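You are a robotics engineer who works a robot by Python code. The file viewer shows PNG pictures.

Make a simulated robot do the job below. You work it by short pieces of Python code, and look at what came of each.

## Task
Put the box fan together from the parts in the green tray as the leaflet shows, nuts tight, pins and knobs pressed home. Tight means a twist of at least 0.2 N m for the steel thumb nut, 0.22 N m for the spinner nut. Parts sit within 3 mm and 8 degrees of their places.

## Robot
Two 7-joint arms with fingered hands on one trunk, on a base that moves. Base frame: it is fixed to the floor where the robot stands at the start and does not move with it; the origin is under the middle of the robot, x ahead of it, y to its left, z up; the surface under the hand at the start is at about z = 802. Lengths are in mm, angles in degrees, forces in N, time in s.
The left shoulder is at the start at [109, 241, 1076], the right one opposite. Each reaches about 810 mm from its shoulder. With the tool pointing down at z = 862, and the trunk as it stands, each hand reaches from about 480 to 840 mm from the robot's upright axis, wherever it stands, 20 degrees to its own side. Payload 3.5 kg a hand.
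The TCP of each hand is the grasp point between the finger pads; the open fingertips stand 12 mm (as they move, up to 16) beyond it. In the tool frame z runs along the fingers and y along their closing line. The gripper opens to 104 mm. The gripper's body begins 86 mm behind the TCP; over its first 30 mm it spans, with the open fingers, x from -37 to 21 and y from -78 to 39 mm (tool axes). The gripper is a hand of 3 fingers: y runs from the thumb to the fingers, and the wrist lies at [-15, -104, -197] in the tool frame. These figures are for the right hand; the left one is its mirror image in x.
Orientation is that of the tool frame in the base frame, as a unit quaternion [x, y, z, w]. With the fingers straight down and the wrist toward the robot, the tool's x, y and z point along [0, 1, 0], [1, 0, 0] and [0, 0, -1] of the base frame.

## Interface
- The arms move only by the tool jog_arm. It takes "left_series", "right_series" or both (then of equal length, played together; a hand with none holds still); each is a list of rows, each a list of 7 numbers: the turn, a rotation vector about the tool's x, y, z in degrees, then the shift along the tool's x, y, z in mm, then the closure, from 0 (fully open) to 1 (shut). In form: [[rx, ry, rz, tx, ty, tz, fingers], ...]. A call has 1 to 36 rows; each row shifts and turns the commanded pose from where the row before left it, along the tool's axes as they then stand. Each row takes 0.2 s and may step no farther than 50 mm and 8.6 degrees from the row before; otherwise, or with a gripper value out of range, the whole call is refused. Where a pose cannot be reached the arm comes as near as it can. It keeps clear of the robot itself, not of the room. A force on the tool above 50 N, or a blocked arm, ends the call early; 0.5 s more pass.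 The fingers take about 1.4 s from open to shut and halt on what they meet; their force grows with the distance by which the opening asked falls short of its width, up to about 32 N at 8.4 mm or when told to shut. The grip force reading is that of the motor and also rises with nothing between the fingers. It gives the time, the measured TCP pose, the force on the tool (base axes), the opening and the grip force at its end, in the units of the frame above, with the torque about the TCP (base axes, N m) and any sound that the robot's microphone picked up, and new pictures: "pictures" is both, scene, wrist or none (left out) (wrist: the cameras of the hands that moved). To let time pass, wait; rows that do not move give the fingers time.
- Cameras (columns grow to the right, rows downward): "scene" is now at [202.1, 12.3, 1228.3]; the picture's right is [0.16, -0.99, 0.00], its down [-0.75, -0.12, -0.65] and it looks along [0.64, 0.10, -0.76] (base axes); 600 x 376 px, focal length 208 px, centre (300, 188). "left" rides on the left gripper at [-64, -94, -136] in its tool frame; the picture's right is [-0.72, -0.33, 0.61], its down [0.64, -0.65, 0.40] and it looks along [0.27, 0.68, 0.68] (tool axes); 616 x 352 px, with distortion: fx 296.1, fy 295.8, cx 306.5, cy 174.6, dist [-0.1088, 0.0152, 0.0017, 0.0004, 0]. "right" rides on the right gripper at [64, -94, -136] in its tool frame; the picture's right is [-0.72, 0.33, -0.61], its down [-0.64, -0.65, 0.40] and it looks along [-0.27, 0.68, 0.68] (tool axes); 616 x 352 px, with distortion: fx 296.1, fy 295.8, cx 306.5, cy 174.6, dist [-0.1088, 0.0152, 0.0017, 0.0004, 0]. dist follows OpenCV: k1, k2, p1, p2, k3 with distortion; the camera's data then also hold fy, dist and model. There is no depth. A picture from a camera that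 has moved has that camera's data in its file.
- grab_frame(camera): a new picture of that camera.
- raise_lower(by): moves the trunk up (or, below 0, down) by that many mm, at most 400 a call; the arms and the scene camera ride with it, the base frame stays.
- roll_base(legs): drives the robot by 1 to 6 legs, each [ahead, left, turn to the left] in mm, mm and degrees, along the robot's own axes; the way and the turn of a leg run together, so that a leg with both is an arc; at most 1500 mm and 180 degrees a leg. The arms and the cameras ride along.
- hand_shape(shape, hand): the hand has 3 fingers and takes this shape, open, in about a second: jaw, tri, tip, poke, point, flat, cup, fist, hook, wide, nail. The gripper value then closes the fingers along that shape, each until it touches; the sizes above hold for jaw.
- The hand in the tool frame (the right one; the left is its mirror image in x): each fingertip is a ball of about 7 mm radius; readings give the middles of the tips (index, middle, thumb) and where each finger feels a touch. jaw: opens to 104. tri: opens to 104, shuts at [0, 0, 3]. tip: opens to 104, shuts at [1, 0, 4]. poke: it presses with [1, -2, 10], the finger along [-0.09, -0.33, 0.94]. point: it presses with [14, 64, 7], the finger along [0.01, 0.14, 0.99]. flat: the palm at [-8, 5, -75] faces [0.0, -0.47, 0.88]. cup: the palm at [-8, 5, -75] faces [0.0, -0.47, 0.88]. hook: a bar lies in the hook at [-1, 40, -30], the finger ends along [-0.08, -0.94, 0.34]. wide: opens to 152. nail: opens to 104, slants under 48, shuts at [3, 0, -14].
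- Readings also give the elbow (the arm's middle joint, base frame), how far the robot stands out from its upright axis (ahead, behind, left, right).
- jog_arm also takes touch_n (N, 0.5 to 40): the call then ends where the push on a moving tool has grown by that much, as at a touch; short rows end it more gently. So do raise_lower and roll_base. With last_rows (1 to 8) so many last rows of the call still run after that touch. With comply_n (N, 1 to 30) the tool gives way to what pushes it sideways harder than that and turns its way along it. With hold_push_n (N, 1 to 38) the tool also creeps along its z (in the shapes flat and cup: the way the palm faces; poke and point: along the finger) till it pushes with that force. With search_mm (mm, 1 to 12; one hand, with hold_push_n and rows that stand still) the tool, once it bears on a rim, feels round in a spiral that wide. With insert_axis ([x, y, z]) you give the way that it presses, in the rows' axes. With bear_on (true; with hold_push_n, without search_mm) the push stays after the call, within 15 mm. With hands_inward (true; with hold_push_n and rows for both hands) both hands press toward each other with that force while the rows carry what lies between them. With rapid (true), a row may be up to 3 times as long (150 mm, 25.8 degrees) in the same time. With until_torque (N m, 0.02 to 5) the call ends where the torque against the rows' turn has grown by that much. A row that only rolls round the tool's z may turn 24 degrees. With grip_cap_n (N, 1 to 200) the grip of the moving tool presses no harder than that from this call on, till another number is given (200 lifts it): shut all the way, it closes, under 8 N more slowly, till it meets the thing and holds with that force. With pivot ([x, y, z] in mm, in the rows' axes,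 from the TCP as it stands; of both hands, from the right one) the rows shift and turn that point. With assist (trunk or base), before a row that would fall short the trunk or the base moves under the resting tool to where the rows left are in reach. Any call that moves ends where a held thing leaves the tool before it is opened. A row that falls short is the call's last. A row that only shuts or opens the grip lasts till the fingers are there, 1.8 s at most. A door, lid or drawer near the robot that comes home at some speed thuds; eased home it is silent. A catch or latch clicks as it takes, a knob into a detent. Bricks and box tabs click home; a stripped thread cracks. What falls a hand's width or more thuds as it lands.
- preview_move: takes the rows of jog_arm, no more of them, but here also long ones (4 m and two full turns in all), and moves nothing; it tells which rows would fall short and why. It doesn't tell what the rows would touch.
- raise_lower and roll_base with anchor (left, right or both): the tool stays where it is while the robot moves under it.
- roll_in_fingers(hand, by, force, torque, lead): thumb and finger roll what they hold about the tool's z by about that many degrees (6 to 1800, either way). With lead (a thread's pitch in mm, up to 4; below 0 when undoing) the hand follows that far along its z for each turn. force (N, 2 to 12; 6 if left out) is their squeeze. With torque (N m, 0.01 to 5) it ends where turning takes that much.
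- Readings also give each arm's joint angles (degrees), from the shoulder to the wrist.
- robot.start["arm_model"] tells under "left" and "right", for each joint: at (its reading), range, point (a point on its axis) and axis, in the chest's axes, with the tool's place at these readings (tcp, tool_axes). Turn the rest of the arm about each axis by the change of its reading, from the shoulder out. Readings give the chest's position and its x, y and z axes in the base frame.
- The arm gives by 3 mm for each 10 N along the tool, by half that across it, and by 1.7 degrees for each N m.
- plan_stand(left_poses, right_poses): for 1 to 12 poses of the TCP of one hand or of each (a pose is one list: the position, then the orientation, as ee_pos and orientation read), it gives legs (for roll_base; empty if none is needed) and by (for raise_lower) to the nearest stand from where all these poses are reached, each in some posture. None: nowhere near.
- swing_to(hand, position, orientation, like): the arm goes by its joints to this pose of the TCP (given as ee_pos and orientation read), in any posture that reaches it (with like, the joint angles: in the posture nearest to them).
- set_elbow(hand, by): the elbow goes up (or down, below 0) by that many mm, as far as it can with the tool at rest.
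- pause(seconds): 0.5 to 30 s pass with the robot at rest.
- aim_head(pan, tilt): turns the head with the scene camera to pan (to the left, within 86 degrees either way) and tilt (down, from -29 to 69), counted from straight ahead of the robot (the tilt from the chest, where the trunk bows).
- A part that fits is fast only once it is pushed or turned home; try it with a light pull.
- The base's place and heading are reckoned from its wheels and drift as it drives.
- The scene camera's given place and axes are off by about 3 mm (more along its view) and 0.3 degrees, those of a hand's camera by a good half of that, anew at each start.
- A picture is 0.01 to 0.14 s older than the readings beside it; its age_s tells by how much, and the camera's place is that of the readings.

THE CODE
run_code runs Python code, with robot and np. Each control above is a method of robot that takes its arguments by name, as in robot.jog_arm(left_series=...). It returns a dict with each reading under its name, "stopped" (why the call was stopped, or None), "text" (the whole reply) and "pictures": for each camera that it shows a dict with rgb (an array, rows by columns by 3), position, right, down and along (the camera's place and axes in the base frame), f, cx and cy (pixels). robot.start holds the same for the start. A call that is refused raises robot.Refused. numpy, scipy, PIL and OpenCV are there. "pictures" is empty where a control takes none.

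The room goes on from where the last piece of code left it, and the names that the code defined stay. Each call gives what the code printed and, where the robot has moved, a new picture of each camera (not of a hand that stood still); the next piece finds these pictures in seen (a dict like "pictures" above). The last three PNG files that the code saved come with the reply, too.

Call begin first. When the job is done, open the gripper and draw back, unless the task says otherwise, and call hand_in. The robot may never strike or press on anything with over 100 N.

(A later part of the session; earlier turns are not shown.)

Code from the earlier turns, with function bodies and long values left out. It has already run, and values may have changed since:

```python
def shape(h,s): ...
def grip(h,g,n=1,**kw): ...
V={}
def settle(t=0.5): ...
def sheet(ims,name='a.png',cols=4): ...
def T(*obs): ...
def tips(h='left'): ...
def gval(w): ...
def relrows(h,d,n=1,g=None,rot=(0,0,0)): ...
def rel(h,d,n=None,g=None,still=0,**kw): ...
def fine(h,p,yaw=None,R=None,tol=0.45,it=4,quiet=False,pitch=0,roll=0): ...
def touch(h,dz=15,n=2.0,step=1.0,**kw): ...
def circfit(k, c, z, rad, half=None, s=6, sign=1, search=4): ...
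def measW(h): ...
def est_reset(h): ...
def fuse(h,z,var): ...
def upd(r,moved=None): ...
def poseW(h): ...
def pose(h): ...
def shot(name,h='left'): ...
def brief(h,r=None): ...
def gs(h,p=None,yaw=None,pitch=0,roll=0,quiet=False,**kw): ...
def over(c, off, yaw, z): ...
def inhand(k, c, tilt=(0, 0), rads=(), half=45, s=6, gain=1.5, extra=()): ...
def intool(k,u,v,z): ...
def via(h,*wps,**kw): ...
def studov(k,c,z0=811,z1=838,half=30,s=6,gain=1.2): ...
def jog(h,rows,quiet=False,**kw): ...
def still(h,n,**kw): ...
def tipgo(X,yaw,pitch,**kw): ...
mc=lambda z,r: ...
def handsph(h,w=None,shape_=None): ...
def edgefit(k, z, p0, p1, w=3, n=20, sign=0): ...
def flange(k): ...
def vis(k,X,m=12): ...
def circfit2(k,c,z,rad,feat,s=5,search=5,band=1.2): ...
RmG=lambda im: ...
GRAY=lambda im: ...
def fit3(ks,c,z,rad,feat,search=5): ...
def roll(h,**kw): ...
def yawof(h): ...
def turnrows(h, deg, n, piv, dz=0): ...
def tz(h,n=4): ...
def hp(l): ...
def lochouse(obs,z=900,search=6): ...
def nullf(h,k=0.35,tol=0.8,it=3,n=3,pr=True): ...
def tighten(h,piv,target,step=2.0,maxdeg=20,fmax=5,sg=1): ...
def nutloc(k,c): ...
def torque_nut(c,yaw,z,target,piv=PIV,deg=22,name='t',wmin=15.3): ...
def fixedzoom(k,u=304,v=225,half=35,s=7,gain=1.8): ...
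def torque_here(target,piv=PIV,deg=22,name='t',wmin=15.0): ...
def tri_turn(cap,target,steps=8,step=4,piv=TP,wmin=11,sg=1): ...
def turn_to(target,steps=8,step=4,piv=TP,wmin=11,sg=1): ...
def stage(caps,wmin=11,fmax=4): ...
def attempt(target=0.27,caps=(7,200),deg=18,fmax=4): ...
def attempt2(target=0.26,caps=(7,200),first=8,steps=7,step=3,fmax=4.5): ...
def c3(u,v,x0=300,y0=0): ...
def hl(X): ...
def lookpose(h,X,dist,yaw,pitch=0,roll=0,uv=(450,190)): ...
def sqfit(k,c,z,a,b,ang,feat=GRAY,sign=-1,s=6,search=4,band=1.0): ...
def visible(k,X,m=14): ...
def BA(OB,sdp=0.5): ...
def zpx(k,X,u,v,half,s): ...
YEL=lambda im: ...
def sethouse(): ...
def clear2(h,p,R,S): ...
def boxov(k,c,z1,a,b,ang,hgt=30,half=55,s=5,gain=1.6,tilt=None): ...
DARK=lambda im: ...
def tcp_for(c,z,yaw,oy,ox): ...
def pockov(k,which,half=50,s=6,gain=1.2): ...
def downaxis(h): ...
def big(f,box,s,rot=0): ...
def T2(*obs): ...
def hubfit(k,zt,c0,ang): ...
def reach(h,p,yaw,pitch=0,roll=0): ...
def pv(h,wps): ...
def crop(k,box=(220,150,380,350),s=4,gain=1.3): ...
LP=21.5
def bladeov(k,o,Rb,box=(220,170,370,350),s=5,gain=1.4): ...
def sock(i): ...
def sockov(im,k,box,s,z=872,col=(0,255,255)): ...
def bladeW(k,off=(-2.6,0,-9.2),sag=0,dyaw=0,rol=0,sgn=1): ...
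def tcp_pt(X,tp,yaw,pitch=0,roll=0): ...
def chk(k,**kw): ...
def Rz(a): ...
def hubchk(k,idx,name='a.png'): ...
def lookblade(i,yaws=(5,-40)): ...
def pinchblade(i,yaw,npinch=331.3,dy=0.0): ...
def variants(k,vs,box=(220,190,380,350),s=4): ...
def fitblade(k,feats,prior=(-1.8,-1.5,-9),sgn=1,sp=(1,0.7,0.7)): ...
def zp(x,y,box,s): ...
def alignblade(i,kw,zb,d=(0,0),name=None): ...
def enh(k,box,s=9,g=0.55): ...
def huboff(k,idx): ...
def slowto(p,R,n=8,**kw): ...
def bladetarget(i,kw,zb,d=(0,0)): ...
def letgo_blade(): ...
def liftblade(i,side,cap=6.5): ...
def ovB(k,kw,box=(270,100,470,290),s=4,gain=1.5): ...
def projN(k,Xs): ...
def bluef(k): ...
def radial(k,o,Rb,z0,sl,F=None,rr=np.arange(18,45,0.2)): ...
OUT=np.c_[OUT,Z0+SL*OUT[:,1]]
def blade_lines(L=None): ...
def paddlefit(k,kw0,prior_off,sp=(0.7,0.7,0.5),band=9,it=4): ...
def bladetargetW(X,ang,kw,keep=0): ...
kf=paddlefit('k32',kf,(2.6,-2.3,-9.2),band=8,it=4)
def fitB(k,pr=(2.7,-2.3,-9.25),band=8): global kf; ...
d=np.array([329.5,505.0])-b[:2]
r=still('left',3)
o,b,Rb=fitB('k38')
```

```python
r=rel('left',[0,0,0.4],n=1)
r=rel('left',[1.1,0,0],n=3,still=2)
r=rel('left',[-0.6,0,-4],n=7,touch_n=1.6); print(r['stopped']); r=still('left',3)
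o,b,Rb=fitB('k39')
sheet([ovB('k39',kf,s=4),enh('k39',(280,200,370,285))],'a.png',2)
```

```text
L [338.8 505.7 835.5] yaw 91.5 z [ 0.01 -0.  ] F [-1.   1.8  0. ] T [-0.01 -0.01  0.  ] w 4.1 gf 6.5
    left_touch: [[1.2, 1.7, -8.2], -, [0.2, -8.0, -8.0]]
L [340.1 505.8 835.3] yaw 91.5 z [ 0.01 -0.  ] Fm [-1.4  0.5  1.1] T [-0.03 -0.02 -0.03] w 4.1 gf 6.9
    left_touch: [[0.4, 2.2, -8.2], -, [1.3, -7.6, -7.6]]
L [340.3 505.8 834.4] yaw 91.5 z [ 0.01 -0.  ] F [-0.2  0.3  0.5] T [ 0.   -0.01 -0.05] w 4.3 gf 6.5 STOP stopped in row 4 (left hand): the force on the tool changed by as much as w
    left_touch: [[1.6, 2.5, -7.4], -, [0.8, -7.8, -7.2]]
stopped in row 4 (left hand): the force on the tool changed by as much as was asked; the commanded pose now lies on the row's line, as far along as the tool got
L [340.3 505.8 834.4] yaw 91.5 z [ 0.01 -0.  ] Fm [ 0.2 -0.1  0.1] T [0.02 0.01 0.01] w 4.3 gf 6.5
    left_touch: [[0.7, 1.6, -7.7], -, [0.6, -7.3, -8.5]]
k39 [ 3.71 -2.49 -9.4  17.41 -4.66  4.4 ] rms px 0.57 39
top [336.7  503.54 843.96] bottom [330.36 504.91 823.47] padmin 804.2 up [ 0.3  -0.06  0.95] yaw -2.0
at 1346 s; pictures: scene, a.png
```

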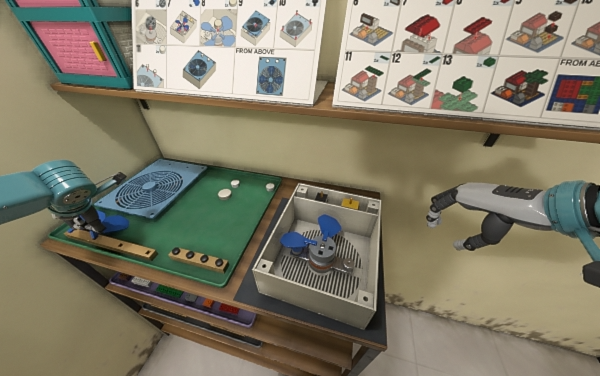

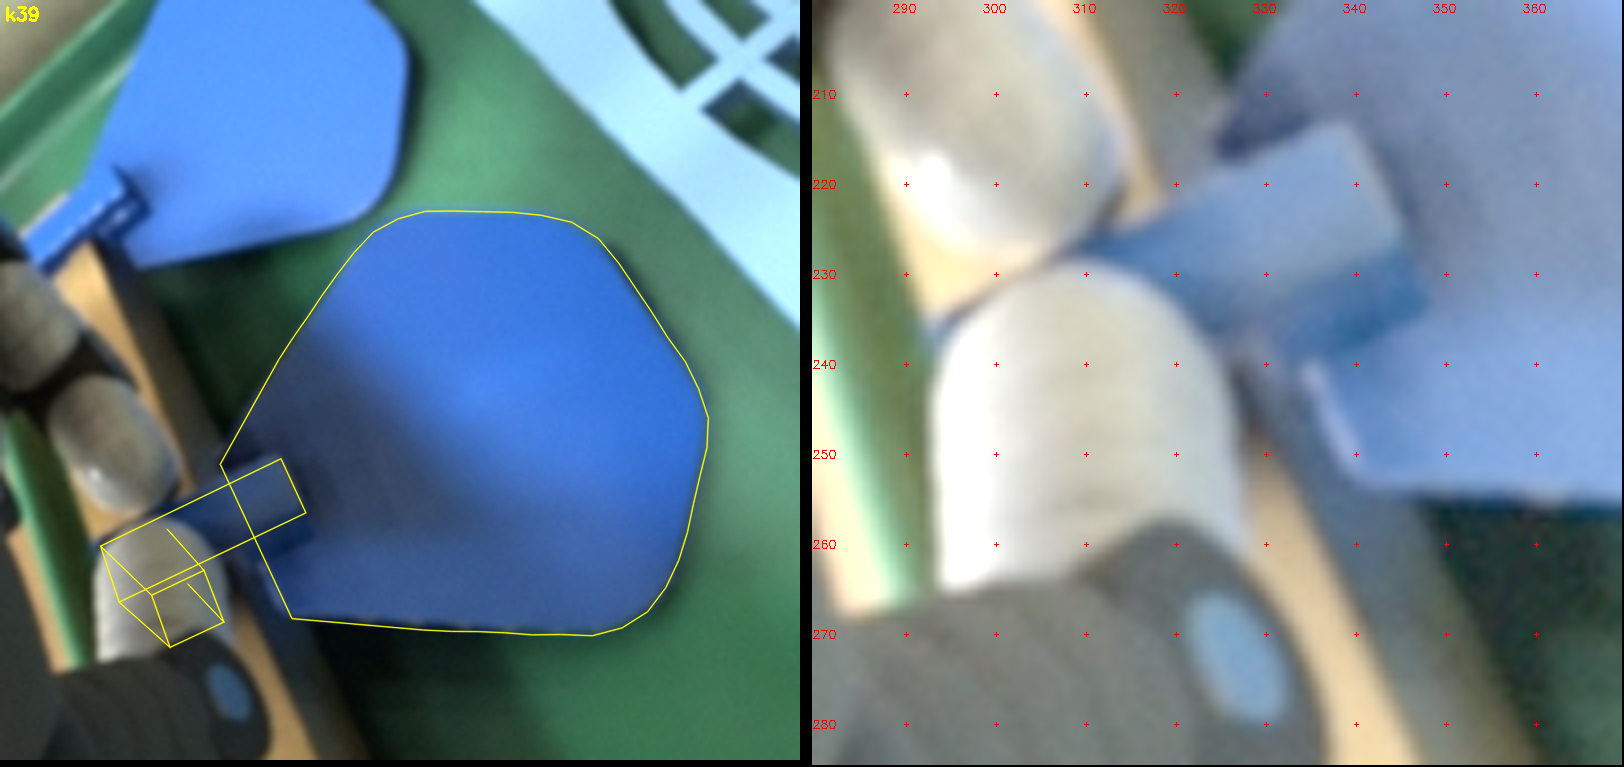

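```python
r=rel('left',[-1.3,0,-3.5],n=7,touch_n=2.0); print(r['stopped']); r=still('left',3)
o,b,Rb=fitB('k40')
sheet([ovB('k40',kf,s=4),enh('k40',(280,200,370,285))],'a.png',2)
```

```text
L [340.5 505.7 834.8] yaw 91.5 z [ 0.01 -0.  ] F [-0.5  0.4  0.4] T [ 0.   -0.02 -0.02] w 4.3 gf 6.5 STOP stopped in row 4 (left hand): the force on the tool changed by as much as w
    left_touch: [[1.0, 1.6, -7.8], -, [0.3, -8.8, -7.8]]
stopped in row 4 (left hand): the force on the tool changed by as much as was asked; the commanded pose now lies on the row's line, as far along as the tool got
L [340.5 505.7 834.8] yaw 91.5 z [ 0.01 -0.  ] Fm [-0.4  0.4  0.4] T [-0.02 -0.    0.  ] w 4.3 gf 6.5
    left_touch: [[1.3, 1.8, -8.4], -, [1.1, -8.1, -8.3]]
k40 [ 3.61 -2.5  -9.41 17.24 -4.45  4.34] rms px 0.58 39
top [336.9  503.47 844.13] bottom [330.63 504.81 823.61] padmin 804.6 up [ 0.29 -0.06  0.95] yaw -1.9
at 1348 s; pictures: scene, a.png
```

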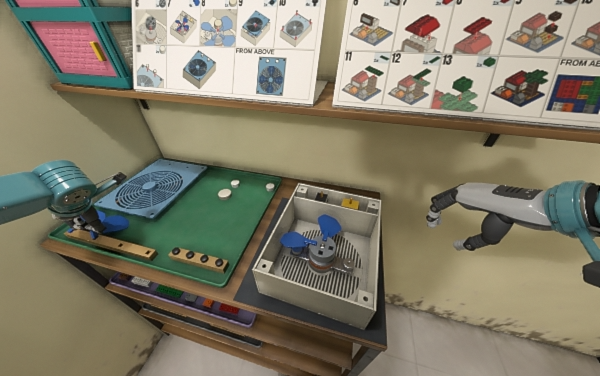

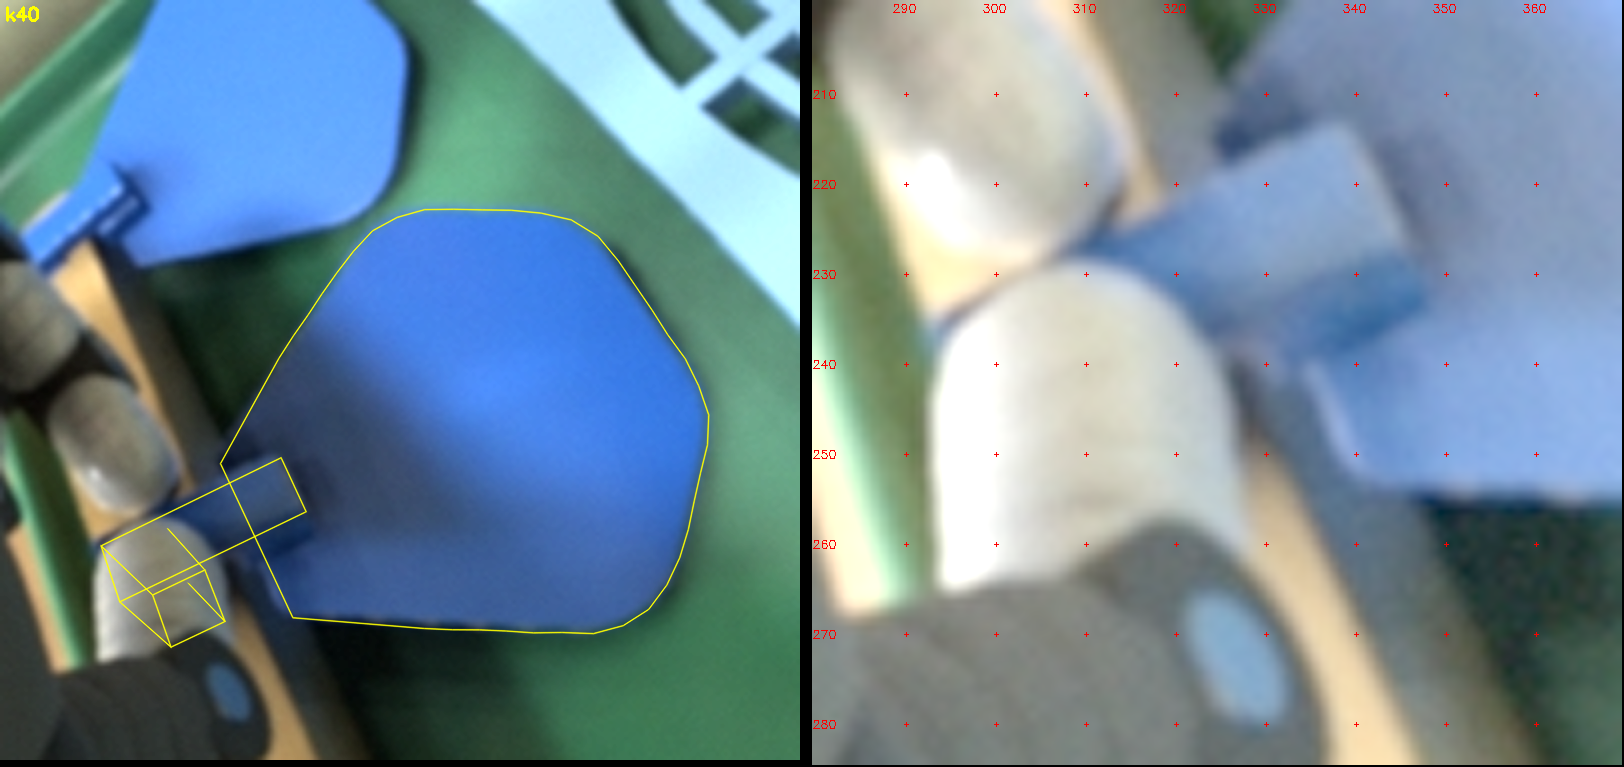

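```python
r=rel('left',[-0.3,0,-1.0],n=2,still=2)
def wig(dy,rz,n=2):
    return [[0,0,rz/n,0,dy/n,0,1]]*n
for dy,rz in ((-0.8,0),(1.6,0),(-0.8,0),(0,-4),(0,7),(0,-3)):
    r=jog('left',wig(dy,rz)+[[0,0,0,0,0,0,1]]*3)
    if r['left_mean force'][2]<0.6: print('dropped?'); break
o,b,Rb=fitB('k41')
sheet([ovB('k41',kf,s=4),enh('k41',(280,200,370,285))],'a.png',2)
```

```text
L [340.2 506.1 833.7] yaw 91.5 z [ 0.01 -0.  ] Fm [-0.8 -0.1  2.3] T [-0.01 -0.   -0.01] w 4.3 gf 6.6
    left_touch: [[1.5, 1.9, -8.1], -, [1.2, -7.9, -8.5]]
L [340.2 505.3 833.7] yaw 91.5 z [ 0.01 -0.  ] Fm [-1.   0.2  2.3] T [-0.    0.03  0.01] w 4.3 gf 6.9
    left_touch: [[0.5, 1.7, -8.7], -, [0.6, -9.3, -7.4]]
L [340.4 506.9 834. ] yaw 91.5 z [ 0.01 -0.  ] Fm [-0.6 -0.6  1.9] T [0.01 0.03 0.03] w 4.2 gf 6.6
    left_touch: [[0.5, 1.9, -8.8], -, [1.2, -7.4, -7.2]]
L [340.4 506.1 834. ] yaw 91.5 z [ 0.01 -0.  ] Fm [-0.8  1.   2.2] T [ 0.01  0.   -0.04] w 4.3 gf 7.0
    left_touch: [[0.9, 1.8, -7.6], -, [0.7, -7.6, -8.6]]
L [340.4 506.1 834. ] yaw 95.4 z [ 0.01 -0.  ] Fm [-0.7  0.2  0.8] T [-0.01  0.02  0.04] w 4.3 gf 7.0
    left_touch: [[1.0, 2.6, -7.9], -, [-0.4, -8.1, -7.9]]
L [340.4 506.1 834. ] yaw 88.8 z [ 0.01 -0.  ] Fm [-1.3 -0.2  2.6] T [-0.07  0.03 -0.04] w 4.0 gf 7.0
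    left_touch: [[1.7, 3.1, -8.0], -, [-0.7, -7.4, -7.7]]
L [340.4 506.1 833.9] yaw 91.5 z [ 0.01 -0.01] Fm [-2.6  0.4  2.4] T [-0.01 -0.02  0.  ] w 3.7 gf 6.1
    left_touch: [[1.4, 3.4, -8.6], -, [0.3, -7.2, -8.2]]
k41 [ 3.38 -2.51 -9.38 18.   -1.33  2.83] rms px 0.64 39
top [336.11 503.58 843.04] bottom [329.66 504.26 822.54] padmin 803.5 up [ 0.3  -0.03  0.95] yaw 1.0
at 1356 s; pictures: scene, a.png
```

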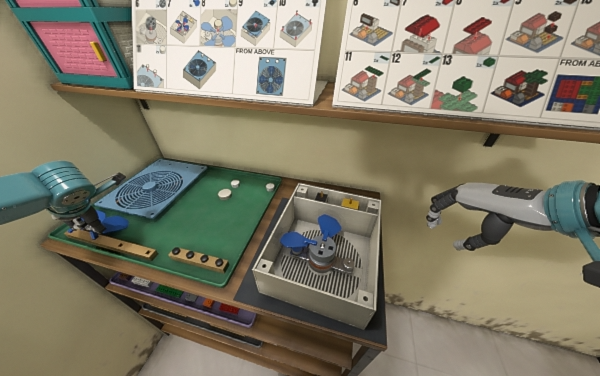

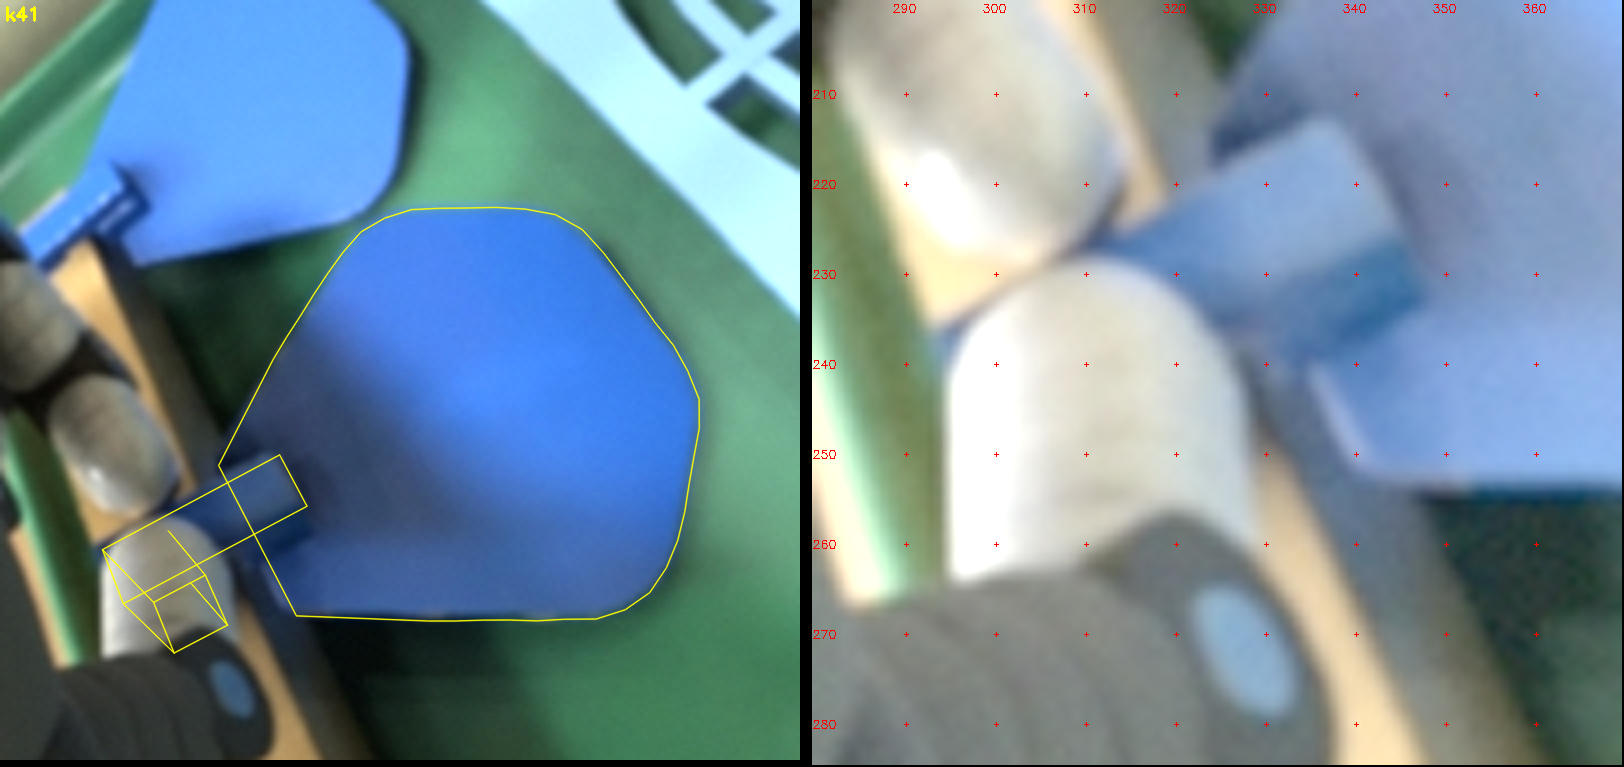

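```python
for j in range(4):
    r=rel('left',[-0.8,0,0],n=2,still=3)
    F=np.array(tz('left',2))[3:]; print(F)
    if F[2]<0.7: break
o,b,Rb=fitB('k42')
sheet([ovB('k42',kf,s=4),enh('k42',(280,200,370,285))],'a.png',2)
```

```text
L [338.9 506.  833.8] yaw 91.5 z [ 0.01 -0.01] Fm [-1.   0.1  1. ] T [-0.02 -0.   -0.01] w 3.5 gf 6.7
    left_touch: [[0.6, 1.7, -7.2], -, [0.2, -8.2, -8.4]]
[-0.56 -0.34  0.1 ]
k42 [ 3.26 -2.45 -9.38 17.21 -1.53  3.22] rms px 0.56 39
top [335.25 503.51 843.08] bottom [329.08 504.34 822.5 ] padmin 804.2 up [ 0.29 -0.04  0.96] yaw 0.8
at 1358 s; pictures: scene, a.png
```

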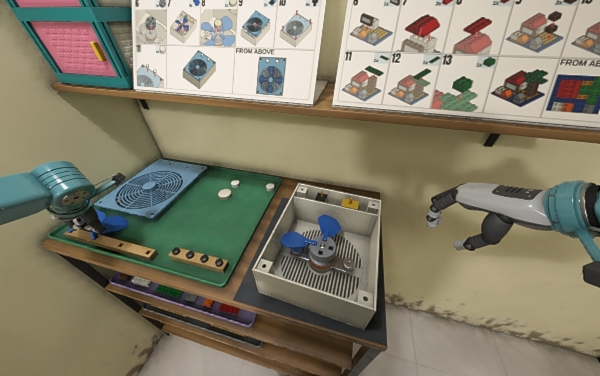

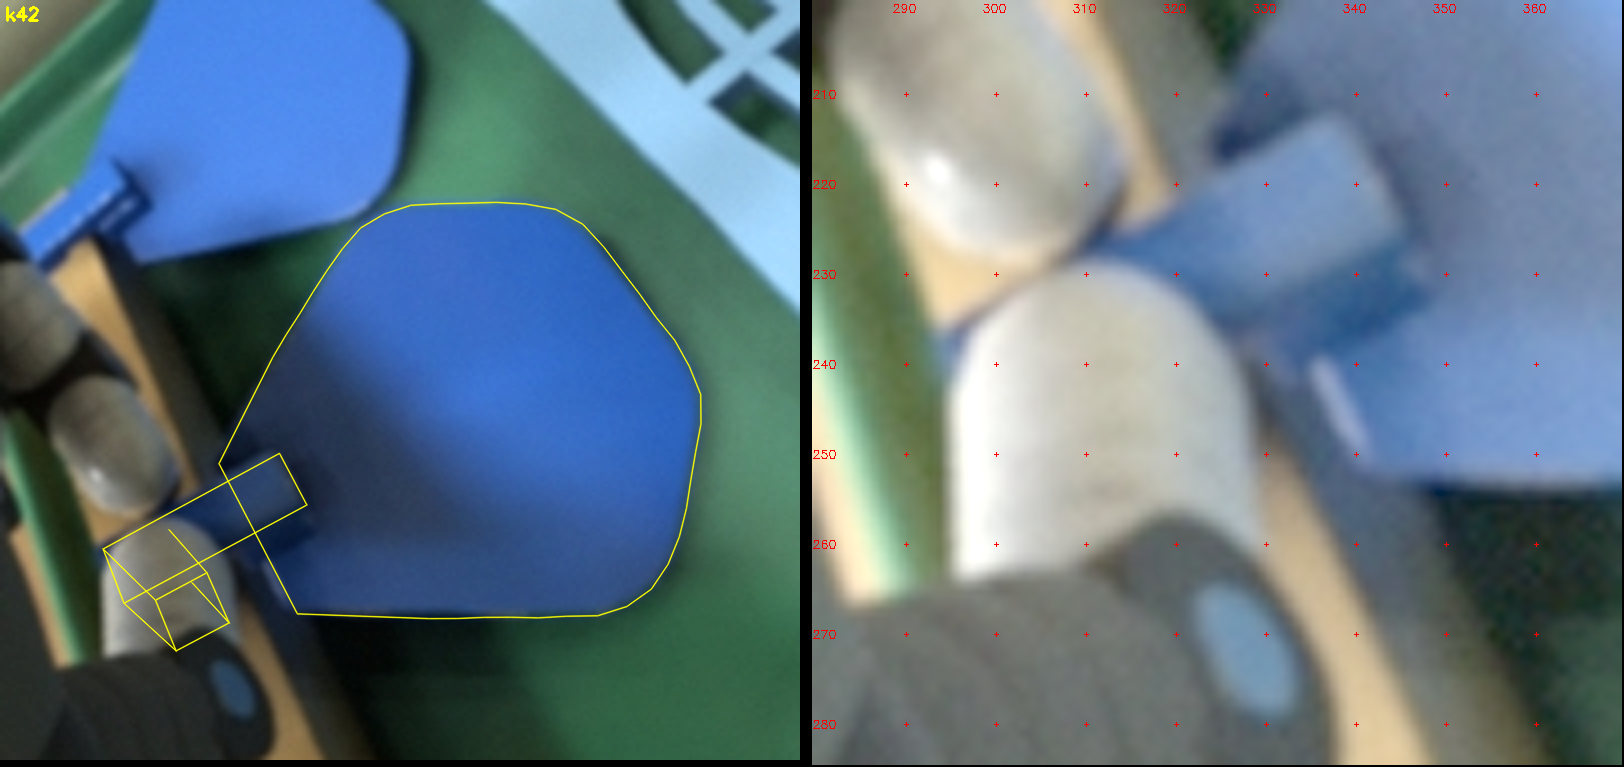

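```python
def mf(r,h='left'): return WRinv(np.array(r[h+'_mean force'])) if 'WRinv' in globals() else None
for j in range(12):
    F=np.array(tz('left',2))[3:]; p=poseW('left')[0]; print(j,np.round(p,1),np.round(F,1))
    if p[2]<827: break
    if F[2]>3.5 or abs(F[0])>3.5: print('too much'); break
    if F[2]>1.2: d=[-0.7 if F[0]<0.8 else 0.2,0,0]
    else: d=[-0.55+0.15*F[0],0.15*F[1],-0.9]
    R=poseW('left')[1]; r=jog('left',[[0,0,0,*(R.T@np.array(d)/2),1]]*2+[[0,0,0,0,0,0,1]],quiet=True)
o,b,Rb=fitB('k43')
sheet([ovB('k43',kf,s=4),enh('k43',(280,200,370,285))],'a.png',2)
```

```text
0 [338.5 506.  833.7] [-1.   0.2  0. ]
1 [338.  505.9 832.9] [-1.5 -0.3  1. ]
2 [337.5 505.9 832. ] [ 0.4 -0.7  0.6]
3 [337.3 505.6 831.3] [2.  0.2 2. ]
4 [337.5 505.6 831.3] [1.3 0.2 1.8]
5 [337.7 505.6 831.3] [0.9 1.  1.4]
6 [338.1 505.5 831.4] [-1.5  0.5  0. ]
7 [337.3 505.5 830.5] [1.6 0.9 2.3]
8 [337.1 505.4 830.8] [1.6 0.9 1.7]
9 [336.9 505.4 830.9] [-0.4  0.8  2.6]
10 [336.2 505.4 830.9] [0.1 0.4 3. ]
11 [336.  505.2 831. ] [1.  0.9 2.6]
k43 [ 3.45 -2.62 -9.42  9.78 -1.3   2.27] rms px 0.64 37
top [332.53 502.59 840.31] bottom [329.07 503.23 819.09] padmin 809.3 up [ 0.16 -0.03  0.99] yaw 0.6
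at 1374 s; pictures: scene, left, a.png
```

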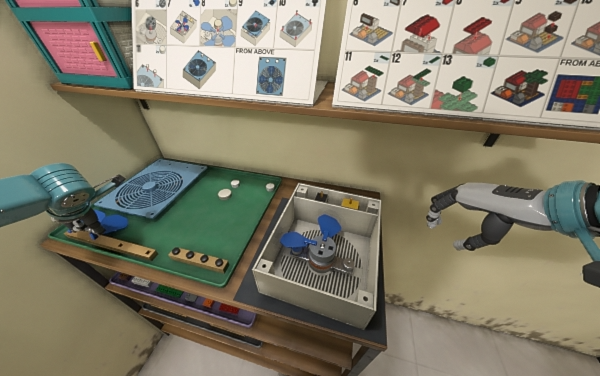

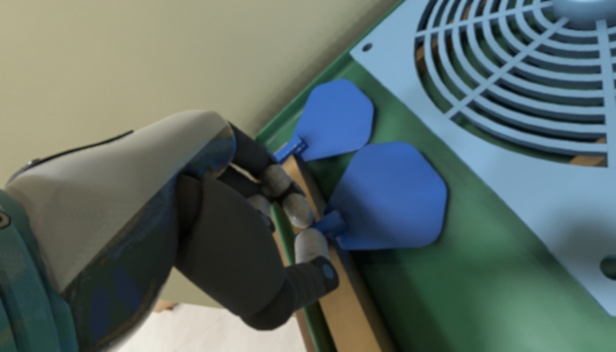

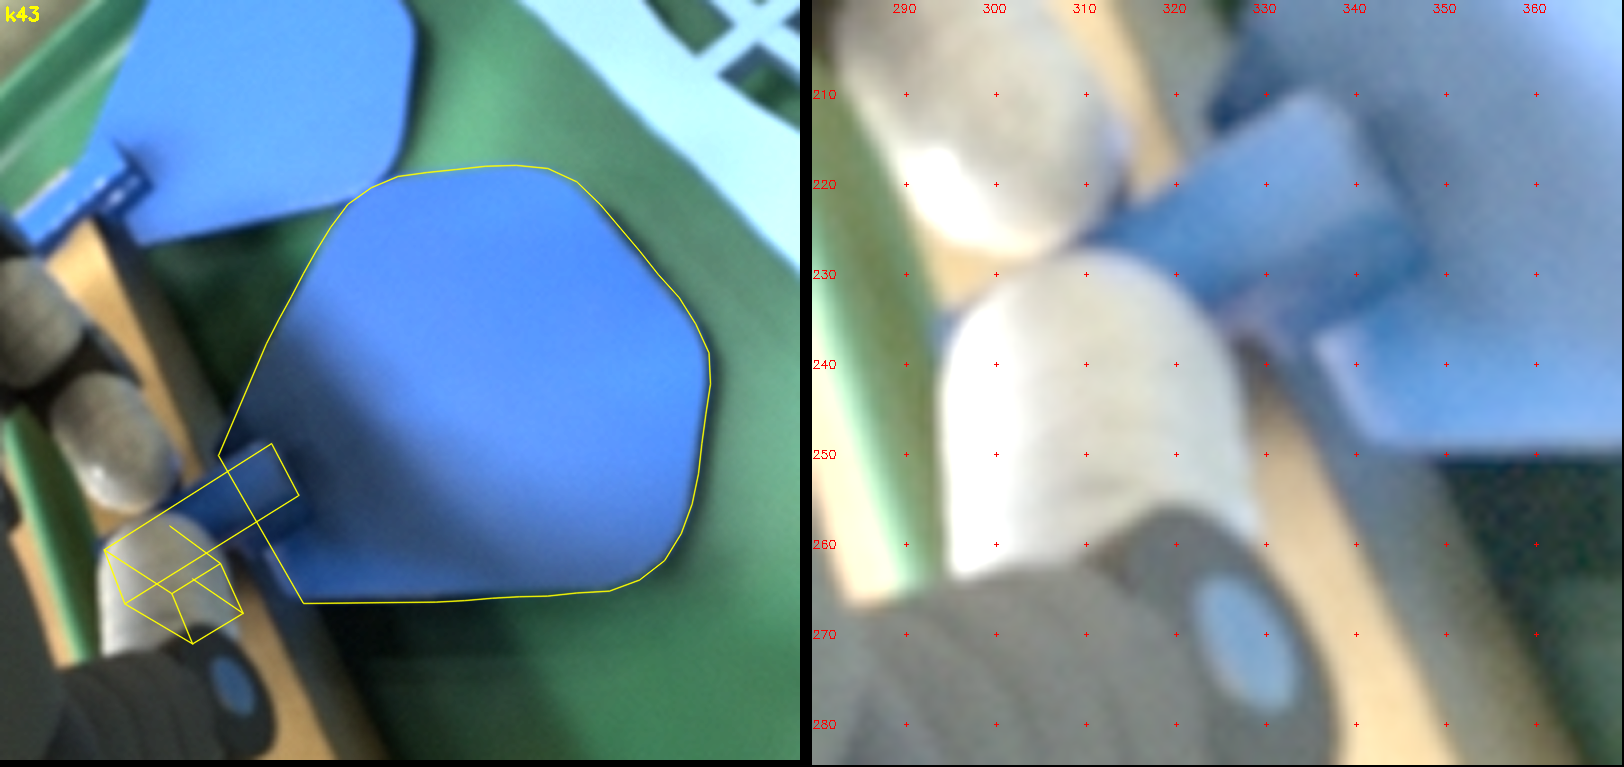

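```python
r=rel('left',[0,0,0.6],n=1,still=2)
r=rel('left',[-1.8,0.2,0],n=4,still=3)
o,b,Rb=fitB('k44')
r=rel('left',[-0.5,0,-4.5],n=8,touch_n=2.0); print(r['stopped']); r=still('left',3)
o,b,Rb=fitB('k45')
sheet([ovB('k45',kf,s=4),enh('k45',(280,200,370,285))],'a.png',2)
```

```text
L [336.  505.2 831.5] yaw 91.4 z [ 0.01 -0.  ] Fm [0.3 0.3 0.6] T [0.03 0.03 0.02] w 4.2 gf 7.1
    left_touch: [[0.7, 2.3, -8.7], -, [-0.7, -6.5, -7.7]]
L [334.7 506.2 831.3] yaw 91.4 z [ 0.01 -0.  ] Fm [ 0.8 -0.   0.2] T [ 0.01 -0.01 -0.02] w 3.9 gf 6.2
    left_touch: [[0.6, 2.8, -8.4], -, [0.9, -7.2, -8.7]]
k44 [ 3.72 -2.96 -9.39  5.61 -2.06  3.9 ] rms px 0.78 35
top [330.71 503.38 840.21] bottom [328.84 504.68 818.83] padmin 812.6 up [ 0.09 -0.06  0.99] yaw -0.3
L [334.1 506.2 826.2] yaw 91.7 z [ 0.01 -0.  ] F [-0.1 -0.7  0.7] T [-0.03 -0.02  0.03] w 4.5 gf 6.2
    left_touch: [[-0.1, 3.2, -8.1], -, [1.7, -6.9, -8.2]]
None
L [334.1 506.2 826.2] yaw 91.7 z [ 0.01 -0.  ] Fm [-0.7  0.1  0.8] T [0.   0.04 0.05] w 4.5 gf 6.3
    left_touch: [[0.0, 2.7, -8.0], -, [1.7, -7.1, -8.5]]
k45 [ 3.48 -2.91 -9.34  3.   -2.23  5.03] rms px 0.62 36
top [330.26 503.2  835.48] bottom [329.31 504.97 814.07] padmin 809.7 up [ 0.04 -0.08  1.  ] yaw -0.3
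at 1378 s; pictures: scene, left, a.png
```

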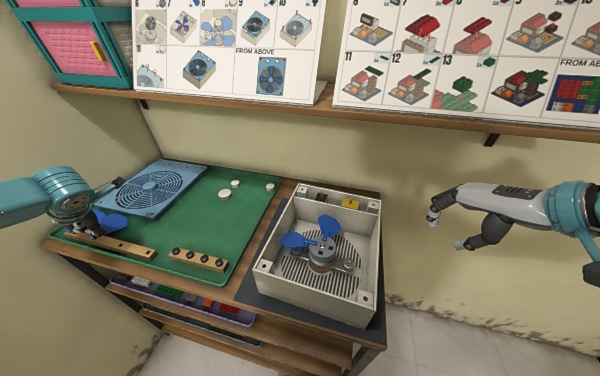

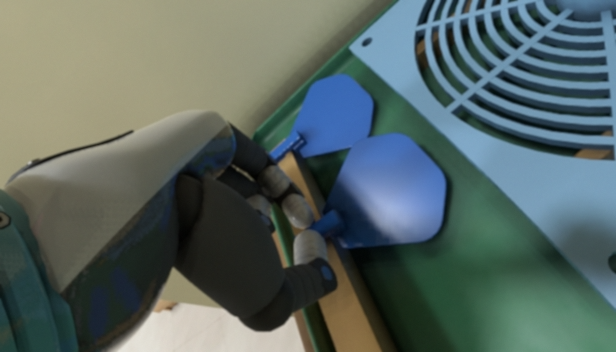

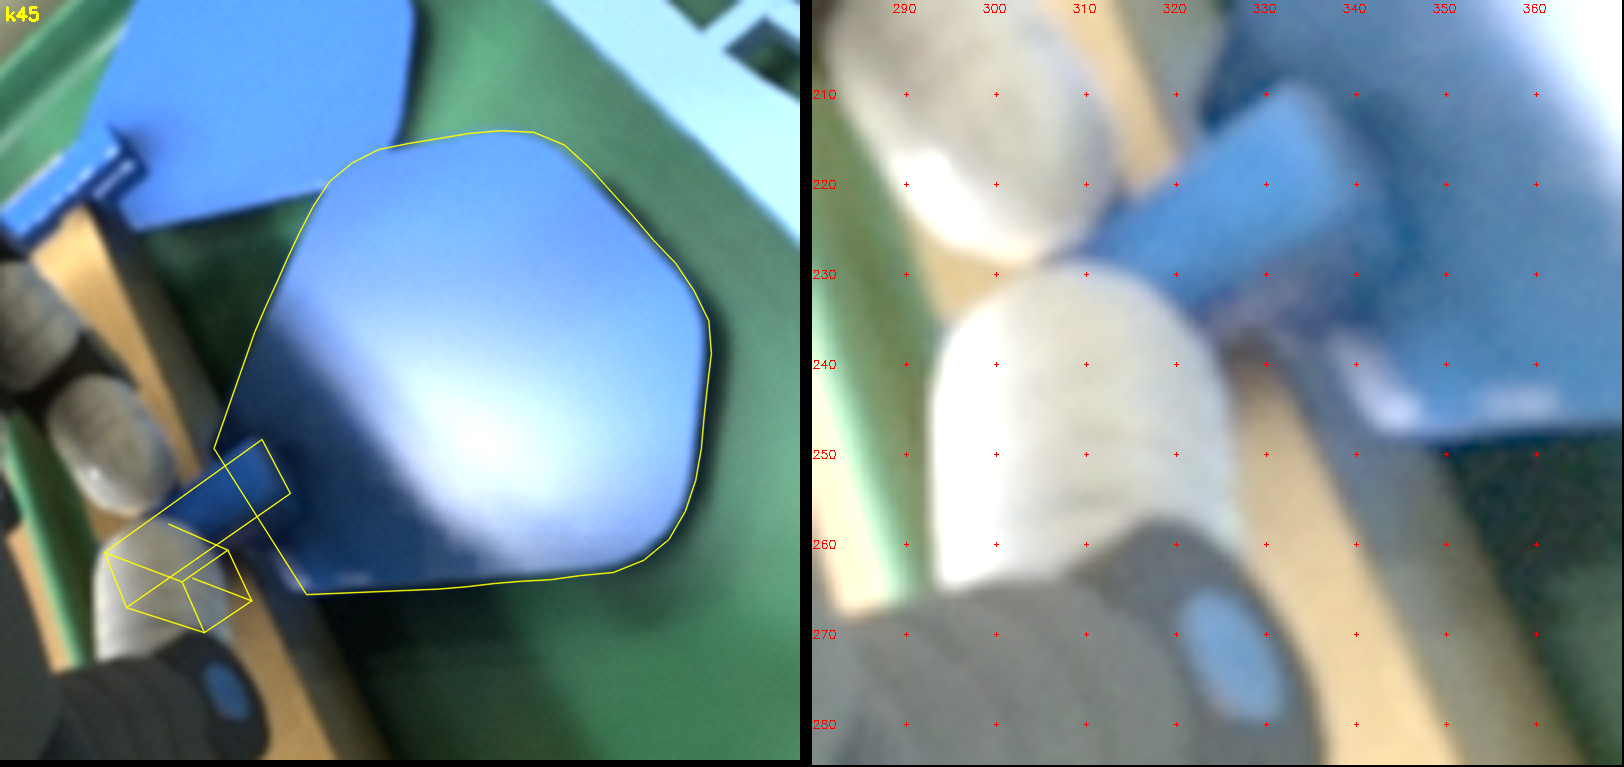

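```python
r=jog('left',[[0,0,0,0,0,0,gval(w)] for w in (9,13,18,18,18)])
shot('k46','left')
r=rel('left',[0,0,20],n=4,touch_n=3); r=robot.pause(seconds=2); settle()
shot('k47','left')
def fitW(k,o0,sag=3,sp=(0.5,0.5,5),band=9):
    p,R=V[k]['tcp']; off=R.T@(np.array(o0,float)-p)
    kw=paddlefit(k,dict(off=tuple(off),sag=sag,dyaw=-1.5,rol=4,sgn=-1),tuple(off),sp=sp,band=band,it=5)
    o,Rb=bladeW(k,**kw); print('top',o,'bottom',o+Rb@[0,0,-LP],'padmin %.1f'%(o+OUT@Rb.T)[:,2].min(),'up',Rb[:,2],'yaw %.1f'%np.degrees(np.arctan2(Rb[1,0],Rb[0,0])))
    return kw
k6=fitW('k46',[330.5,503.4,833]); k7=fitW('k47',[330.5,503.4,833])
sheet([ovB('k46',k6,s=4),ovB('k47',k7,box=(270,110,470,300),s=4)],'a.png',2)
```

```text
L [333.8 506.2 826.2] yaw 91.4 z [ 0.01 -0.01] Fm [-0.  -0.1  0.2] T [0.02 0.02 0.  ] w 19.1 gf 0.1
L [334.  505.9 846. ] yaw 91.4 z [ 0.01 -0.  ] F [ 0.6 -1.   0.1] T [-0.02  0.01 -0.02] w 19.1 gf 0.0
k46 [  3.42  -3.   -12.12   4.51  -1.71   2.41] rms px 0.67 36
top [330.2  503.11 838.11] bottom [328.72 503.85 816.68] padmin 812.3 up [ 0.07 -0.03  1.  ] yaw -0.1
k47 [ 3.97 -2.58  7.14  4.12 -1.07  0.17] rms px 0.6 36
top [330.34 503.19 838.84] bottom [329.02 503.16 817.38] padmin 814.6 up [0.06 0.   1.  ] yaw 0.3
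at 1384 s; pictures: scene, left, a.png
```

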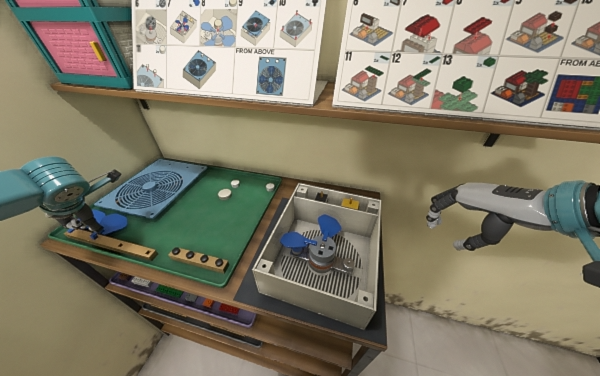

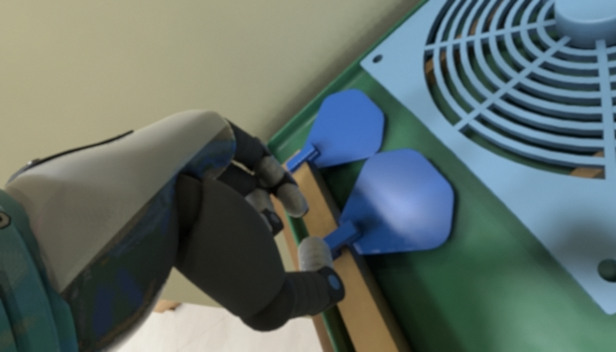

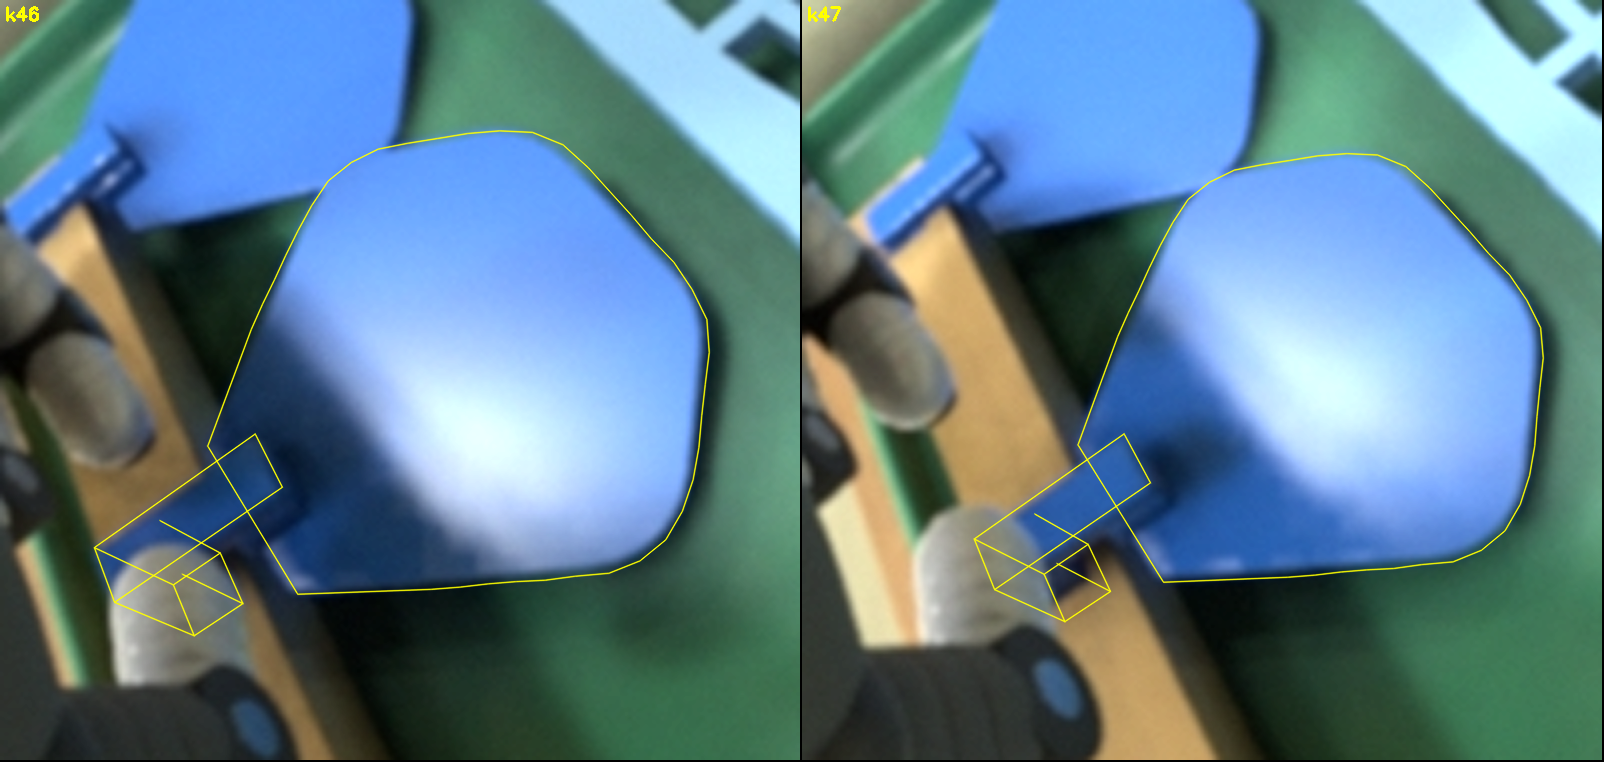

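```python
r=rel('left',[0,0,25],n=3)
shape('left','tip'); r=grip('left',gval(20),grip_cap_n=5); print(r['left_fingertips'])
p=over([332.8,503.3],(0,-0.5),90,850)
gs('left',p,90,ignore=('pad2',)); print(tips())
shot('k48','left')
p[2]=836; gs('left',p,90,ignore=('pad2','rack'),touch_n=1.5); print(tips())
shot('k49','left')
sheet([crop(k,(250,130,470,330),4) for k in ('k48','k49')],'a.png',2)
```

```text
L [334.3 505.7 870.8] yaw 91.4 z [ 0.01 -0.01] F [-0.3  0.7  0.4] T [-0.02 -0.    0.  ] w 19.1 gf 0.1
L [334.3 505.7 870.8] yaw 91.4 z [ 0.01 -0.  ] Fm [ 0.  -0.   0.1] T [ 0.01 -0.01 -0.03] w 22.9 gf 0.1
[[-0.7, 13.4, 3.2], [9.7, -3.7, -49.8], [-0.2, -16.1, 1.6]]
L [333.  504.1 850.5] yaw 89.9 z [0. 0.] Fm [ 0.2 -0.1 -0.3] T [ 0.04  0.02 -0.04] w 21.8 gf 0.0
[[332.78 521.08 846.48]
 [323.76 499.89 898.48]
 [332.64 485.38 847.38]]
L [332.8 503.8 835.8] yaw 89.9 z [0. 0.] Fm [-0.1  0.   0. ] T [-0.01  0.01  0.  ] w 21.8 gf 0.0
[[332.67 520.83 831.83]
 [323.64 499.64 883.83]
 [332.52 485.13 832.73]]
at 1391 s; pictures: scene, left, a.png
```

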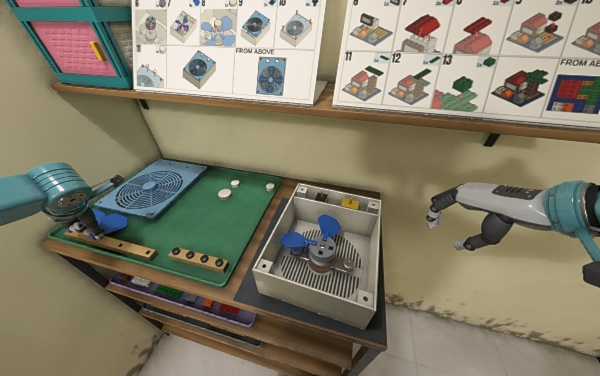

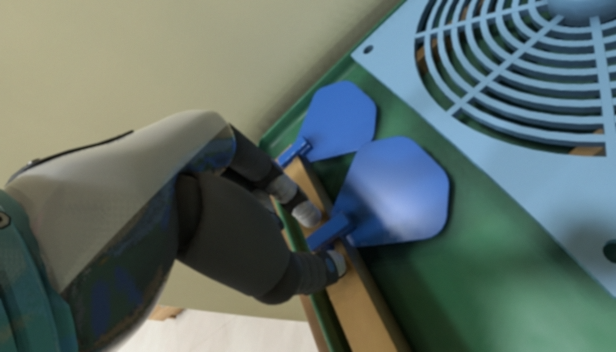

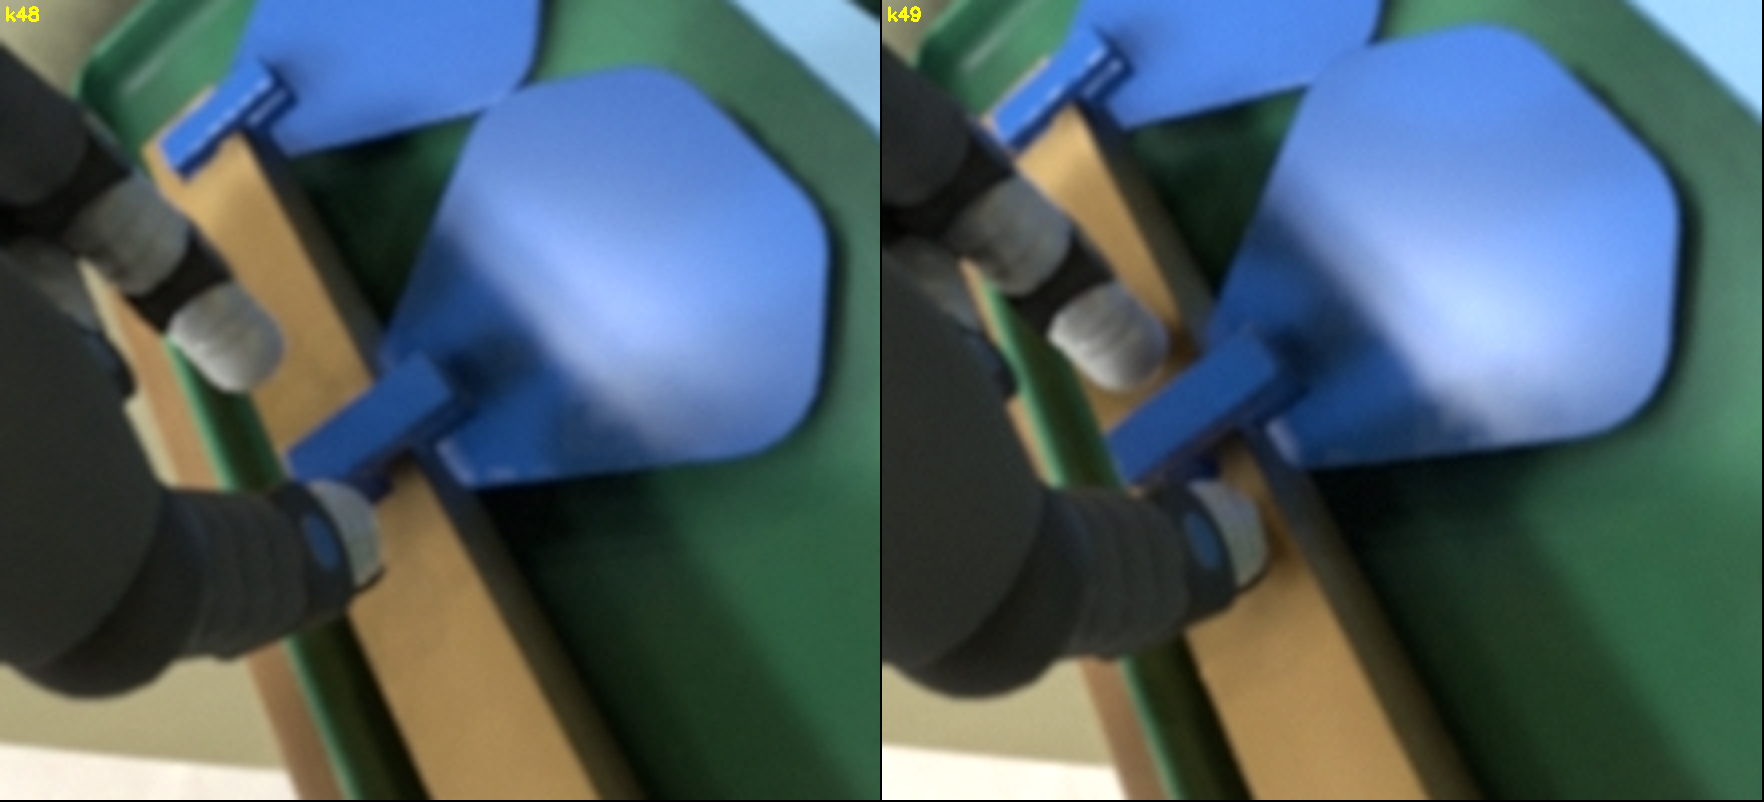

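```python
r=grip('left',1,grip_cap_n=5); r=still('left',3)
shot('k50','left'); k0=fitW('k50',[330.4,503.3,835.7],sp=(0.5,0.5,0.7))
r=grip('left',1,grip_cap_n=12); r=still('left',3); print(tips())
shot('k51','left'); kf=fitW('k51',[330.4,503.3,835.7],sp=(0.5,0.5,0.7))
sheet([ovB('k50',k0,s=4),ovB('k51',kf,s=4)],'a.png',2)
```

```text
L [332.6 504.3 835.6] yaw 89.9 z [0. 0.] Fm [-0.2  0.   0.1] T [-0.01 -0.01 -0.02] w 5.5 gf 4.9
    left_touch: [[-1.2, 5.0, 4.6], -, [-0.2, -5.1, 2.1]]
L [332.6 504.3 835.6] yaw 89.9 z [0. 0.] Fm [-0.2 -0.6  0.4] T [ 0.   -0.01  0.02] w 5.7 gf 4.7
    left_touch: [[-0.8, 5.1, 3.7], -, [-0.2, -4.7, 2.8]]
k50 [ 2.28 -1.18 -0.16  2.88  0.47  1.15] rms px 0.53 36
top [330.3  503.14 835.79] bottom [329.21 503.55 814.32] padmin 811.5 up [ 0.05 -0.02  1.  ] yaw 0.5
L [332.6 504.2 835.6] yaw 90.0 z [0. 0.] Fm [-0.3 -0.7 -0.1] T [-0.01 -0.01  0.02] w 5.8 gf 11.8
    left_touch: [[-1.6, 4.6, 4.2], -, [-0.8, -5.1, 3.1]]
L [332.6 504.2 835.6] yaw 90.0 z [0. 0.] Fm [-0.9 -0.4 -0.1] T [0.01 0.02 0.04] w 5.8 gf 11.7
    left_touch: [[-2.1, 5.1, 3.9], -, [-1.2, -5.9, 3.1]]
[[334.28 512.94 831.42]
 [322.89 501.67 893.16]
 [333.4  493.83 832.24]]
k51 [ 1.9  -1.39 -0.26  2.76  0.53  0.28] rms px 0.62 36
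top [330.46 503.16 835.8 ] bottom [329.45 503.36 814.32] padmin 812.0 up [ 0.05 -0.01  1.  ] yaw 0.6
at 1394 s; pictures: scene, left, a.png
```

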